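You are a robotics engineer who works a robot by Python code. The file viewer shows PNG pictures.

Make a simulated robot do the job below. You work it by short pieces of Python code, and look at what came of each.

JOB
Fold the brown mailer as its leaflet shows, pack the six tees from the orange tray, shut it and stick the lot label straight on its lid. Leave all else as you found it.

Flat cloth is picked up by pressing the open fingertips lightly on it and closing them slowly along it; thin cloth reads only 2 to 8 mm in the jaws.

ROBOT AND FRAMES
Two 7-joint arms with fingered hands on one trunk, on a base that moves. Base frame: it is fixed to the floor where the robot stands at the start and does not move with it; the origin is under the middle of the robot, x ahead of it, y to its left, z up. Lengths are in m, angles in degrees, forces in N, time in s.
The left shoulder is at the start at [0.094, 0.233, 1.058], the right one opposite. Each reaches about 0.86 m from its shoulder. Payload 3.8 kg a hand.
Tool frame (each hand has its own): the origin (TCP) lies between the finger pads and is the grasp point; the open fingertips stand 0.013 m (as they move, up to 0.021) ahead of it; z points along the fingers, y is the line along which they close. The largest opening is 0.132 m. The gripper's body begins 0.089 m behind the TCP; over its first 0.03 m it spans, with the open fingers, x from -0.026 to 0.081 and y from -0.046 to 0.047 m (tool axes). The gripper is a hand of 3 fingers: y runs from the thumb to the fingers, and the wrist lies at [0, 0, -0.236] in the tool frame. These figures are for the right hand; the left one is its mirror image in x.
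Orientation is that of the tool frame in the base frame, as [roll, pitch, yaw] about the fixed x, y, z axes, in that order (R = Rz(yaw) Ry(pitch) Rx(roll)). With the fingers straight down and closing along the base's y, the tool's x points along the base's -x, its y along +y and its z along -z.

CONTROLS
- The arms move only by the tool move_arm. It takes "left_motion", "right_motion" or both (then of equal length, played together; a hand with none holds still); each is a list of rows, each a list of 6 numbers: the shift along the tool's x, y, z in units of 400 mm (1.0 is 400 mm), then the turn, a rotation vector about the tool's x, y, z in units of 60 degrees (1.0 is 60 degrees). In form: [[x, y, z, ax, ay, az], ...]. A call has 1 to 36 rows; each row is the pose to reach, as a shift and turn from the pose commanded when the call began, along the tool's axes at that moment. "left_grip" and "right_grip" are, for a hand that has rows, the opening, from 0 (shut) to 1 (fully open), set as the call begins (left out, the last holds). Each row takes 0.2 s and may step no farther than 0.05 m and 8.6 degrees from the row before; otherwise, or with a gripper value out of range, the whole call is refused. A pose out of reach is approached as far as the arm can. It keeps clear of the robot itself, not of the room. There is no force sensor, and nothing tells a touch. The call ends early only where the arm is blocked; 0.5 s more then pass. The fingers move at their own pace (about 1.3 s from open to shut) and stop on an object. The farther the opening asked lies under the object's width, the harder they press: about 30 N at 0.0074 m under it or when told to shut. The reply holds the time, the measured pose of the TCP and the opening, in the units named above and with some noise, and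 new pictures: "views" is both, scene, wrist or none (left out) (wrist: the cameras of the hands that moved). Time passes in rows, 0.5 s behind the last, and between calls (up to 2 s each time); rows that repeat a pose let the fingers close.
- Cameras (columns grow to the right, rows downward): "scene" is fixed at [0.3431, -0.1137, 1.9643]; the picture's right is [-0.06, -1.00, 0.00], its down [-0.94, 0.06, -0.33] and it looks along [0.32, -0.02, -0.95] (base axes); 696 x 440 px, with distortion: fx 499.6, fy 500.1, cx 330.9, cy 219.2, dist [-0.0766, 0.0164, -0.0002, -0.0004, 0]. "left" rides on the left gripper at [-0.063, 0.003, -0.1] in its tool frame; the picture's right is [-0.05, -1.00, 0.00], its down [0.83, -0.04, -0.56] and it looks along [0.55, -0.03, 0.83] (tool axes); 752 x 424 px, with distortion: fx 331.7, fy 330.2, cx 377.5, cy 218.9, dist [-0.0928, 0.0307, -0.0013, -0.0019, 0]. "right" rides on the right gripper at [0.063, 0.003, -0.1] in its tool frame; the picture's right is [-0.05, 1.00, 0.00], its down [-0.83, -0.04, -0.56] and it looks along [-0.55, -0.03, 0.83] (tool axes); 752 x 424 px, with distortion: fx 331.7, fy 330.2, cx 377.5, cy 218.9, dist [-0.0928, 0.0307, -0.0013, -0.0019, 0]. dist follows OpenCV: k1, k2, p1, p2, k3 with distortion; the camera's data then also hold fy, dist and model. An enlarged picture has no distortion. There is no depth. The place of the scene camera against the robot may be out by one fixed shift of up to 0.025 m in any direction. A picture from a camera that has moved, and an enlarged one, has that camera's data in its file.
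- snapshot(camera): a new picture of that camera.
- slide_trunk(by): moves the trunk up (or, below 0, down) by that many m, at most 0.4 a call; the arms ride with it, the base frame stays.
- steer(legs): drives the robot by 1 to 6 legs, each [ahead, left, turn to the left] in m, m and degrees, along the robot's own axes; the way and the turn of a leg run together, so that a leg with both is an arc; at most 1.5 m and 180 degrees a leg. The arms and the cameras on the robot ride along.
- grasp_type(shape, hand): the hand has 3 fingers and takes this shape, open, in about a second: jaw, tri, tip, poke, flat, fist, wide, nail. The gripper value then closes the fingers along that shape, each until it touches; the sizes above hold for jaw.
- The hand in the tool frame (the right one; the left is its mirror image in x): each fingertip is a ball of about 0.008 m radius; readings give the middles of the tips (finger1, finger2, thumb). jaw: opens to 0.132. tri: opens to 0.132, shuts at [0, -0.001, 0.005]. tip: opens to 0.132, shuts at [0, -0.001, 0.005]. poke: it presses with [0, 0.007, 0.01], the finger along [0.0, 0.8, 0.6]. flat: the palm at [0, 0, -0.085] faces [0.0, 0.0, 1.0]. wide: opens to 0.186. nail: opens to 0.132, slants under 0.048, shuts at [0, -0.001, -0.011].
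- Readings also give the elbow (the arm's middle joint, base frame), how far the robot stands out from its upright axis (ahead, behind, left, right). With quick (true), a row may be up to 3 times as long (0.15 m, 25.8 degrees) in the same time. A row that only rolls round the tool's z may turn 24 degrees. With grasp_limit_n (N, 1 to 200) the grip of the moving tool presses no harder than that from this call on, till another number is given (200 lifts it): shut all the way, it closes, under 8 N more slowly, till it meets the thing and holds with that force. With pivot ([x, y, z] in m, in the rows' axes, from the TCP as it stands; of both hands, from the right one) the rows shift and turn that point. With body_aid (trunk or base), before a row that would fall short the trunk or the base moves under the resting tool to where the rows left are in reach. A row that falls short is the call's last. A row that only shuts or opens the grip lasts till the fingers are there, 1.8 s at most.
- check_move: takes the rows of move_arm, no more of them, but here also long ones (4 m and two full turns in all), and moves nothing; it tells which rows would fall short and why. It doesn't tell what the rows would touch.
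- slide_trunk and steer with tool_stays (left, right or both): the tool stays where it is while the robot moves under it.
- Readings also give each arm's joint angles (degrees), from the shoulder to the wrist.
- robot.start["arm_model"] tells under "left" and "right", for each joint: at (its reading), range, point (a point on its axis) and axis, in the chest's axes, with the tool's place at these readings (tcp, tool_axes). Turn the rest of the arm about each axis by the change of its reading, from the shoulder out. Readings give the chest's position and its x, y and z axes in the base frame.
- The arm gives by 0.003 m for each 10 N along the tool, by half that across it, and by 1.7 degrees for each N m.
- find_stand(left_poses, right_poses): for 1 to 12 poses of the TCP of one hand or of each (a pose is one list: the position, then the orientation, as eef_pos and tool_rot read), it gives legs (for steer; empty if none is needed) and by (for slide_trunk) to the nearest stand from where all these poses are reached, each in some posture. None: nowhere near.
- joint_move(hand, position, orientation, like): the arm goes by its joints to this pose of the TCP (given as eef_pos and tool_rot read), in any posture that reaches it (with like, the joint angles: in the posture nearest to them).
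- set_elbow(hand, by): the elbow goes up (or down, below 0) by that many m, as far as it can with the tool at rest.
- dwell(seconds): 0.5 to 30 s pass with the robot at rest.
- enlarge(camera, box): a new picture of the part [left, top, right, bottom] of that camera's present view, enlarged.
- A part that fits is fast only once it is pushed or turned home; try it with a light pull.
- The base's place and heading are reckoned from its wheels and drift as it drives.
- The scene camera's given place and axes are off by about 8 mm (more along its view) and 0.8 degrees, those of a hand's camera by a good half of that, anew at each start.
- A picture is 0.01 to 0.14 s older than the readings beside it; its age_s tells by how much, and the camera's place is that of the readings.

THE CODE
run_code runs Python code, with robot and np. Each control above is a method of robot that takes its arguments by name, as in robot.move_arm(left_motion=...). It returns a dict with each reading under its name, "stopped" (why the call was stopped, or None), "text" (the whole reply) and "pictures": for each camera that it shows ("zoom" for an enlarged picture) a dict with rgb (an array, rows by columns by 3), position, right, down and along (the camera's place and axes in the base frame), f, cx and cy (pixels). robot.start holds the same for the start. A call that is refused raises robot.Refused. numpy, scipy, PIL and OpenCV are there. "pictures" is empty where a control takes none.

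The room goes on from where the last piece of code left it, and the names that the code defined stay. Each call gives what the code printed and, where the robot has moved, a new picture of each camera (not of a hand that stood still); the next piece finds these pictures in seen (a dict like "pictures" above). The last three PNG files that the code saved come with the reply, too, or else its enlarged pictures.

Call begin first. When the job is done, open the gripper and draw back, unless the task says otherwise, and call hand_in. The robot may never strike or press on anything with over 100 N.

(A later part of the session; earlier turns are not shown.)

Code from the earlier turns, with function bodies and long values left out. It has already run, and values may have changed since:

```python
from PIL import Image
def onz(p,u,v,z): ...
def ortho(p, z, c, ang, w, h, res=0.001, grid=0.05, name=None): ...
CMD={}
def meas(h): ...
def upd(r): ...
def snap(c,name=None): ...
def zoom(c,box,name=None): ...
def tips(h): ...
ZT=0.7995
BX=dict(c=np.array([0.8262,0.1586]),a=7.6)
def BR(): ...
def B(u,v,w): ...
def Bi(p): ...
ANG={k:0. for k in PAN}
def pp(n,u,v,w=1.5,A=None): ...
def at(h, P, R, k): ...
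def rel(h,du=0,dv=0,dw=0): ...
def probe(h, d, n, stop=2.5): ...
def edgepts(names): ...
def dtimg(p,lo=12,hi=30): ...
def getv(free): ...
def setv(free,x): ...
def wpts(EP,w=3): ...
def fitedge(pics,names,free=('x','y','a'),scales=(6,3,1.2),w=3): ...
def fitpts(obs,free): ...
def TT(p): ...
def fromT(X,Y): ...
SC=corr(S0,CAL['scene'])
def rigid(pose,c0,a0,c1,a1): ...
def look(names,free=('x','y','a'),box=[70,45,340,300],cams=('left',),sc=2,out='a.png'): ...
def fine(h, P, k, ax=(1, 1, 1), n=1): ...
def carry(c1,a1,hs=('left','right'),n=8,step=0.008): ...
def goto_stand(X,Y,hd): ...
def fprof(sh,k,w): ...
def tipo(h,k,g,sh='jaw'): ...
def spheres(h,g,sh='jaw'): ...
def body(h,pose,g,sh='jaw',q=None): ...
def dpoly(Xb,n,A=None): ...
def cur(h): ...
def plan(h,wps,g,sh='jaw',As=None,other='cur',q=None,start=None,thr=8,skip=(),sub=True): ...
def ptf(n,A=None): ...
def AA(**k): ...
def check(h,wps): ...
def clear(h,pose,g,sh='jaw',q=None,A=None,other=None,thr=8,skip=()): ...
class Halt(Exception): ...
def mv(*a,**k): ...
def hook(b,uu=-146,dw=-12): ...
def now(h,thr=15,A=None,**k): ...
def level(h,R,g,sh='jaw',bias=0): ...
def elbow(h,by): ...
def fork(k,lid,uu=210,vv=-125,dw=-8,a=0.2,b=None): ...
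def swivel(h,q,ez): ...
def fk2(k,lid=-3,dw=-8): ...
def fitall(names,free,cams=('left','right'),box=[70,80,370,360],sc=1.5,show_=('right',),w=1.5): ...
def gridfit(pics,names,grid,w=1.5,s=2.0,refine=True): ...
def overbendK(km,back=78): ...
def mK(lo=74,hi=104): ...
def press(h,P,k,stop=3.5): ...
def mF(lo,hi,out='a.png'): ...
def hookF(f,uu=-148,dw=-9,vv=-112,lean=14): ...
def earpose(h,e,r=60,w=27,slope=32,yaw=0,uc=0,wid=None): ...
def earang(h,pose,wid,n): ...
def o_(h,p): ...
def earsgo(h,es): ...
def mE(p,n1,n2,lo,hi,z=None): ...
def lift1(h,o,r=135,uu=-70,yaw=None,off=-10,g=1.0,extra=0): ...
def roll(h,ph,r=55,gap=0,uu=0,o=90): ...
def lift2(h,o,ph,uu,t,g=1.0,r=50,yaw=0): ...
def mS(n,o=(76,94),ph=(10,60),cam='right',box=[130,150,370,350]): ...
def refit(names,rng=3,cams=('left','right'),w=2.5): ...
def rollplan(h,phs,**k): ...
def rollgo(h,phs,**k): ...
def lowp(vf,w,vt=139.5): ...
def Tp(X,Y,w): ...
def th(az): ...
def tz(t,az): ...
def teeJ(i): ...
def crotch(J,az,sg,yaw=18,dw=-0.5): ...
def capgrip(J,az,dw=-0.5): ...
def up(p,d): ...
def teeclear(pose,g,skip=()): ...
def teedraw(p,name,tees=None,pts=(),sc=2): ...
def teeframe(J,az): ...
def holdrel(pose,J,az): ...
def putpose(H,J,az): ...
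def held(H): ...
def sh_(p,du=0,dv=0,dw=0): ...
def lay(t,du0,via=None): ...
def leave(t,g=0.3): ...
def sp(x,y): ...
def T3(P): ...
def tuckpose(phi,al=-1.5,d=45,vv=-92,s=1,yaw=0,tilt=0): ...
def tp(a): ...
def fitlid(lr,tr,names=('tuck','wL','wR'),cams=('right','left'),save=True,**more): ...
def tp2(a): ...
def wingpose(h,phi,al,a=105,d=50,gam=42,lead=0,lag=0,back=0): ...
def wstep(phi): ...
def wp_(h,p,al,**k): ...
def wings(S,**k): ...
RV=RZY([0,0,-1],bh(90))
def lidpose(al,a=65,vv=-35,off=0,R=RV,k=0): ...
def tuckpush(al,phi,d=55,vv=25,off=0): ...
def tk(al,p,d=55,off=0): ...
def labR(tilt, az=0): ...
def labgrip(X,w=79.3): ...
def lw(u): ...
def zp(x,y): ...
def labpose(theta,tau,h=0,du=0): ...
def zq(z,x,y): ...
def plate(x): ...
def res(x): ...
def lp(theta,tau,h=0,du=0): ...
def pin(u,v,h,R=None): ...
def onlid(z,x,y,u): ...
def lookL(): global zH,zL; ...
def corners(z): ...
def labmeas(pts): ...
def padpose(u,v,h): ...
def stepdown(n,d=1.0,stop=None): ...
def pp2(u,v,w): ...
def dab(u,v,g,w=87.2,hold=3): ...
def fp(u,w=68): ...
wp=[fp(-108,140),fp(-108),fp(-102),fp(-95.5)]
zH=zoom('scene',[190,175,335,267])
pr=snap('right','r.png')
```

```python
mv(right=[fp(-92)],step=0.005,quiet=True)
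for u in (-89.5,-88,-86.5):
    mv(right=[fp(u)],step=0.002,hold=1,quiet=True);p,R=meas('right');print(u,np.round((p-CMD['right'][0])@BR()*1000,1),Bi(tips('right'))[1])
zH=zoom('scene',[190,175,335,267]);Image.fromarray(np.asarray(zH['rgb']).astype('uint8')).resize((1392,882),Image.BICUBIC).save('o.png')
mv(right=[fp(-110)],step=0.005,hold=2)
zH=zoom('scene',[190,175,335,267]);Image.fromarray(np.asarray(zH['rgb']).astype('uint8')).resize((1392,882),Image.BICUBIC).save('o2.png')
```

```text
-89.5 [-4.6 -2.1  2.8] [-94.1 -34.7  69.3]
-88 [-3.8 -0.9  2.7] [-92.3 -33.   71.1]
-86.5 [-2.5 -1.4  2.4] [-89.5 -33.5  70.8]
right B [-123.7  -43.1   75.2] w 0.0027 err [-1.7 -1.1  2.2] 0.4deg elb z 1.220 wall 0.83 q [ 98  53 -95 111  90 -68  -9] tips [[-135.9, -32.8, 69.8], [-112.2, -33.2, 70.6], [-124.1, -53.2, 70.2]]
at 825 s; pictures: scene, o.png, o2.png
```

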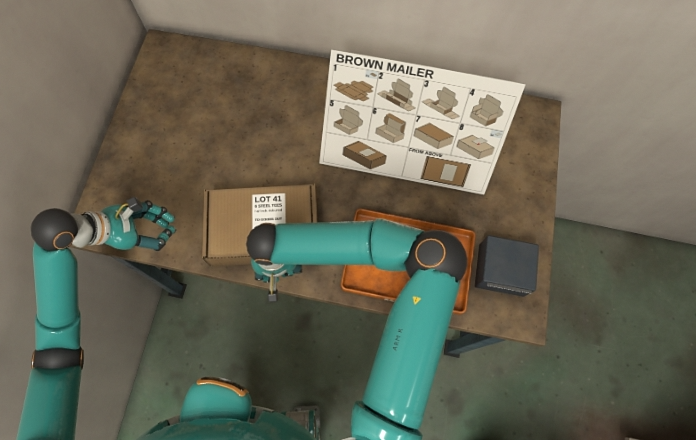

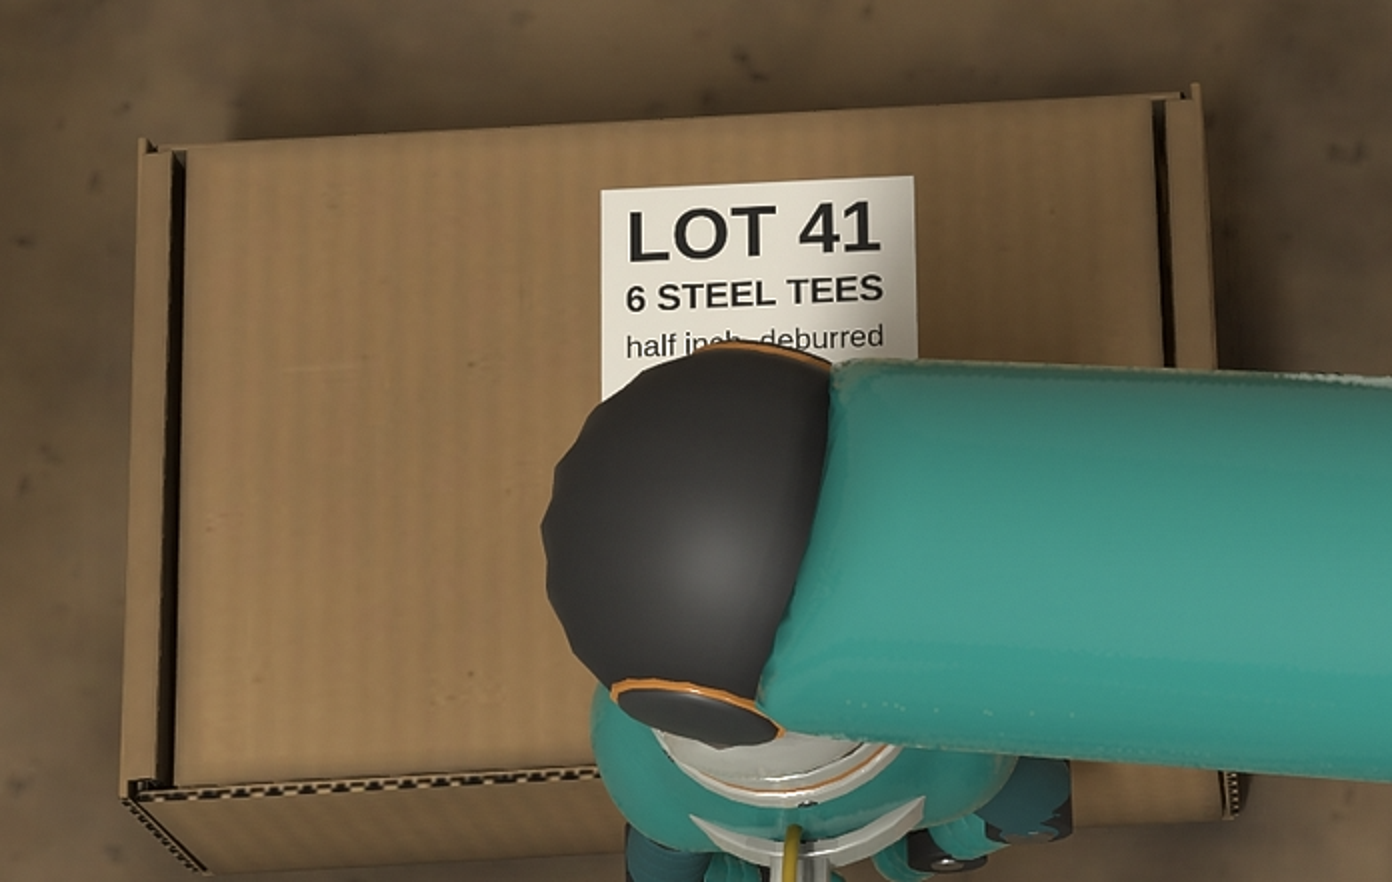

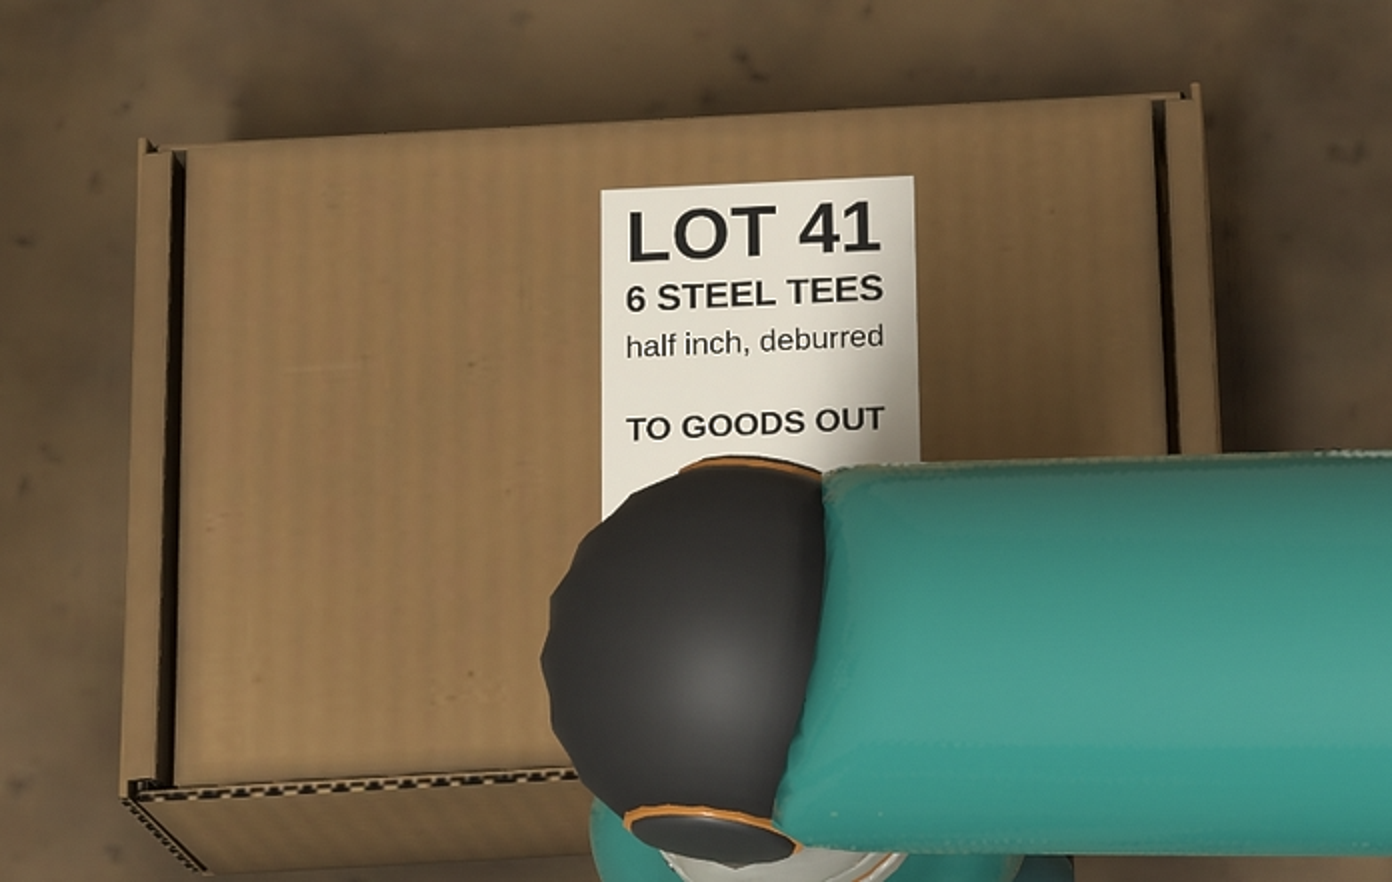

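```python
wp=[rel('right',-10,0,20),(B(-130,-150,220),RV)]
plan('right',wp,0.03,thr=20)
mv(right=wp,step=0.02)
r=goto_stand(-0.56,-0.66,3)
print(now('left',30),now('right',30))
mv(left=(None,None),right=(None,None),lg=1,rg=1,hold=7)
upd(robot.dwell(seconds=15))
zH=zoom('scene',[190,175,335,267]);Image.fromarray(np.asarray(zH['rgb']).astype('uint8')).resize((1392,882),Image.BICUBIC).save('o.png')
p=snap('scene');a=np.asarray(p['rgb']).astype(float);b=np.asarray(SC['rgb']).astype(float)
Image.fromarray(np.vstack([b,a,np.clip(abs(a-b)*3,0,255)]).astype('uint8')).save('o2.png')
print(corners(zH))
```

```text
0 ok [100  54 -94 113  92 -70  -8] ez 1.23 wall 0.83 {'F:f2': 17, 'F:f2tip': 17}
1 ok [109  77 -88 118 106 -81 -26] ez 1.29 wall 0.94 {}
right B [-134.1 -151.   222.6] w 0.0027 err [-4.1 -1.   2.6] 0.4deg elb z 1.297 wall 0.95 q [109  78 -88 119 106 -81 -26] tips [[-146.3, -140.7, 217.2], [-122.6, -141.1, 218.0], [-134.5, -161.1, 217.6]]
[[-0.17928004802262432, -0.04111504655239472, 0]]
left B [-211.5  124.2  187.3] w 0.0051 err [0. 0. 0.] 0.0deg elb z 0.966 wall 0.27 q [  51   23   -3  104   59 -106   65] tips [[-197.8, 116.3, 189.9], [-205.8, 134.7, 176.2], [-220.3, 117.3, 183.3]]
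right B [-307.5 -202.3  222.3] w 0.0027 err [0. 0. 0.] 0.0deg elb z 1.295 wall 1.04 q [109  78 -88 119 106 -81 -26] tips [[-319.7, -191.9, 216.9], [-295.6, -193.1, 217.2], [-307.9, -212.3, 217.3]]
{} {}
left B [-211.2  125.4  188.9] w 0.131 err [0.3 1.2 1.6] 0.1deg elb z 0.966 wall 0.27 q [  51   23   -3  104   59 -106   65] tips [[-138.2, 144.5, 192.4], [-146.6, 162.0, 177.9], [-278.7, 91.5, 185.4]]
right B [-308.6 -201.8  223. ] w 0.132 err [-1.1  0.5  0.7] 0.0deg elb z 1.294 wall 1.04 q [109  78 -88 119 106 -81 -26] tips [[-321.2, -127.6, 217.8], [-296.4, -127.6, 217.9], [-308.5, -276.4, 219.1]]
[(301, 95), (456, 88), (461, 313), (301, 321)]
at 847 s; pictures: scene, right, left, o.png, o2.png
```

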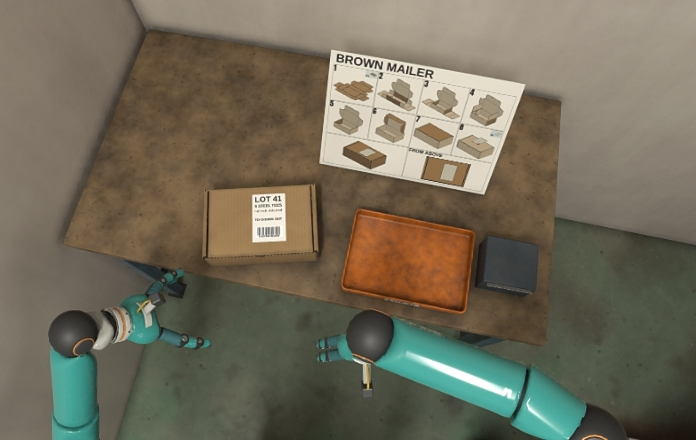

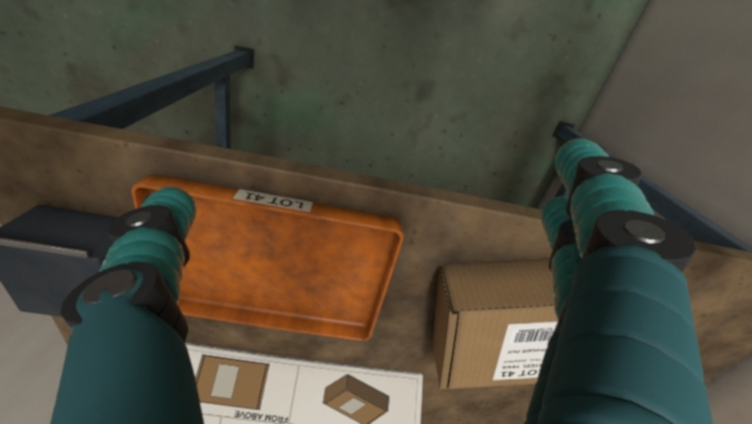

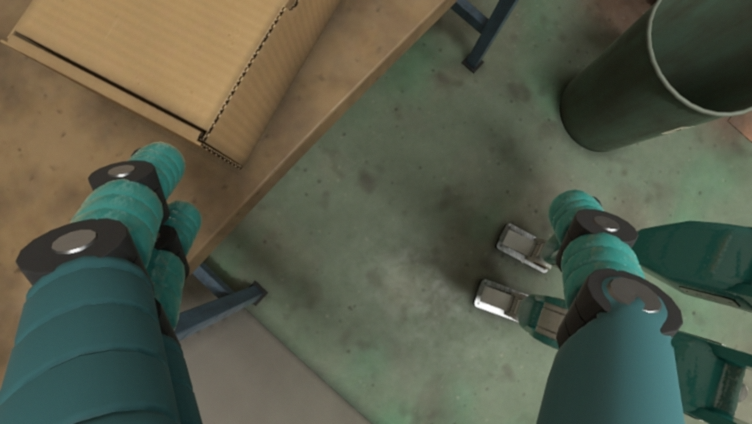

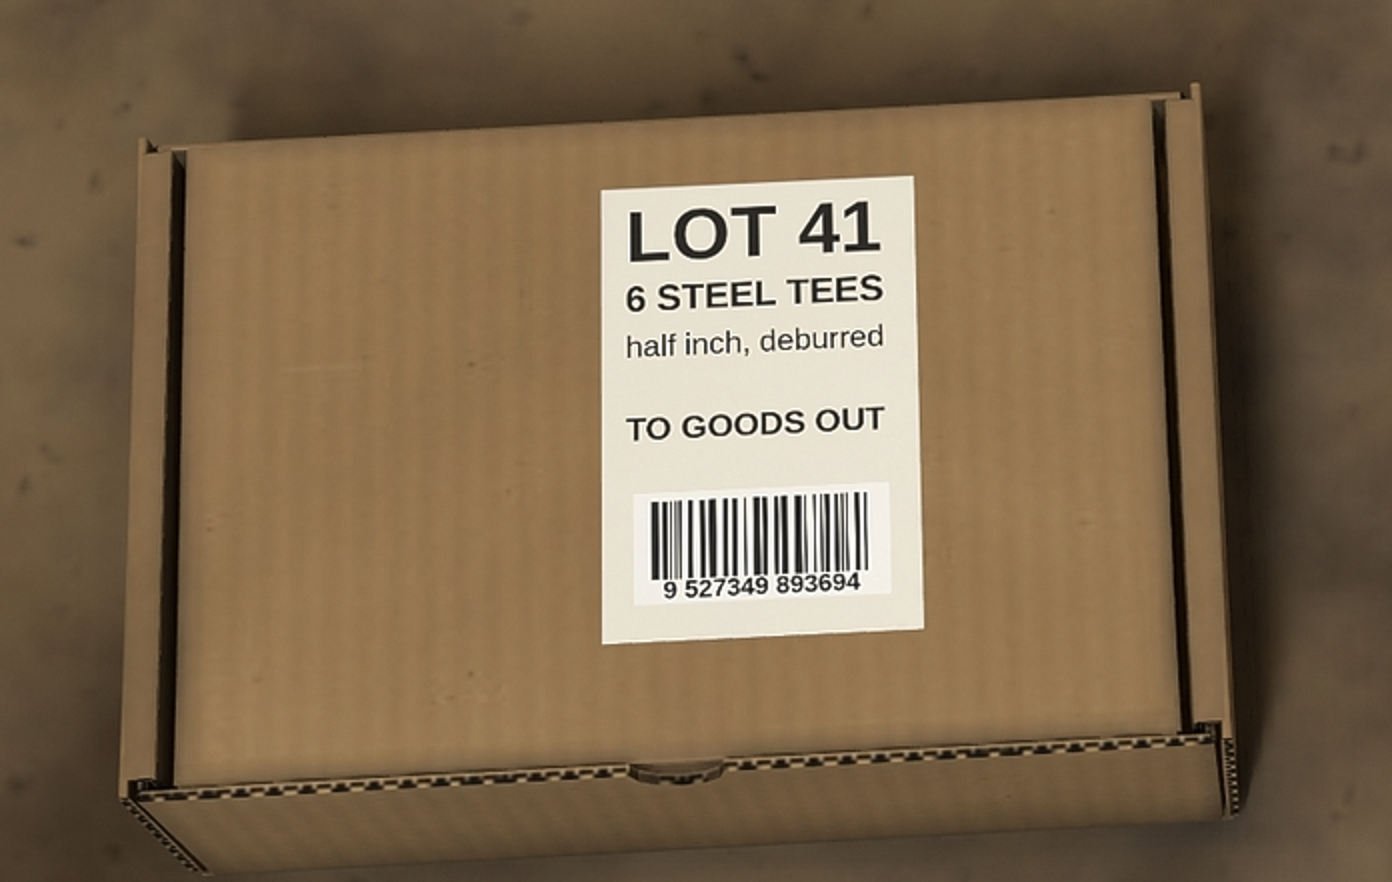

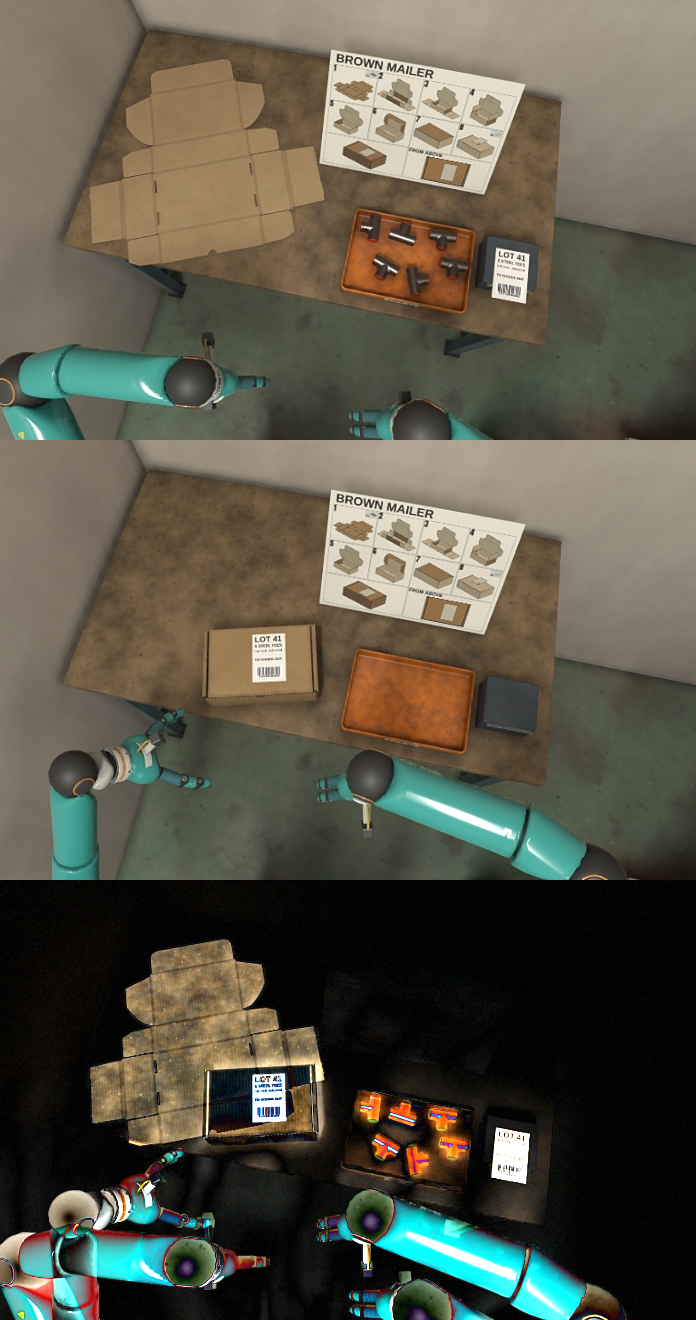

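```python
w=[rel('left',-50,15,40)]
plan('left',w,1.0,thr=30);check('left',w)
mv(left=w,step=0.02,hold=1)
print(now('left',30),now('right',30))
```

```text
0 ok [  50   25    1  115   66 -113   74] ez 0.97 wall 0.26 {}
every row is in reach
left fingertips at the last pose, as now bent (base frame): [[0.532, 0.173, 1.032], [0.525, 0.19, 1.017], [0.393, 0.12, 1.025]]
left B [-262.3  138.9  228.2] w 0.131 err [-0.8 -0.3  0.9] 0.1deg elb z 1.004 wall 0.21 q [  51   38   -8  116   75 -101   79] tips [[-189.3, 157.9, 231.6], [-197.6, 175.4, 217.1], [-329.8, 105.1, 224.8]]
{} {}
at 849 s; pictures: scene, left
```

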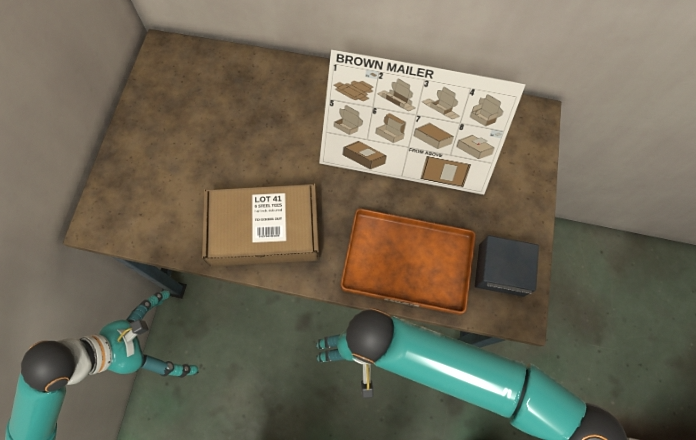

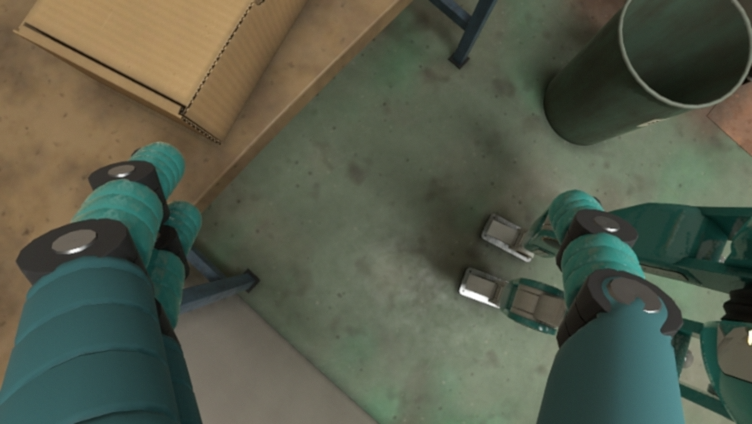

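Request:
hand_in()

```text
Handed in.
```

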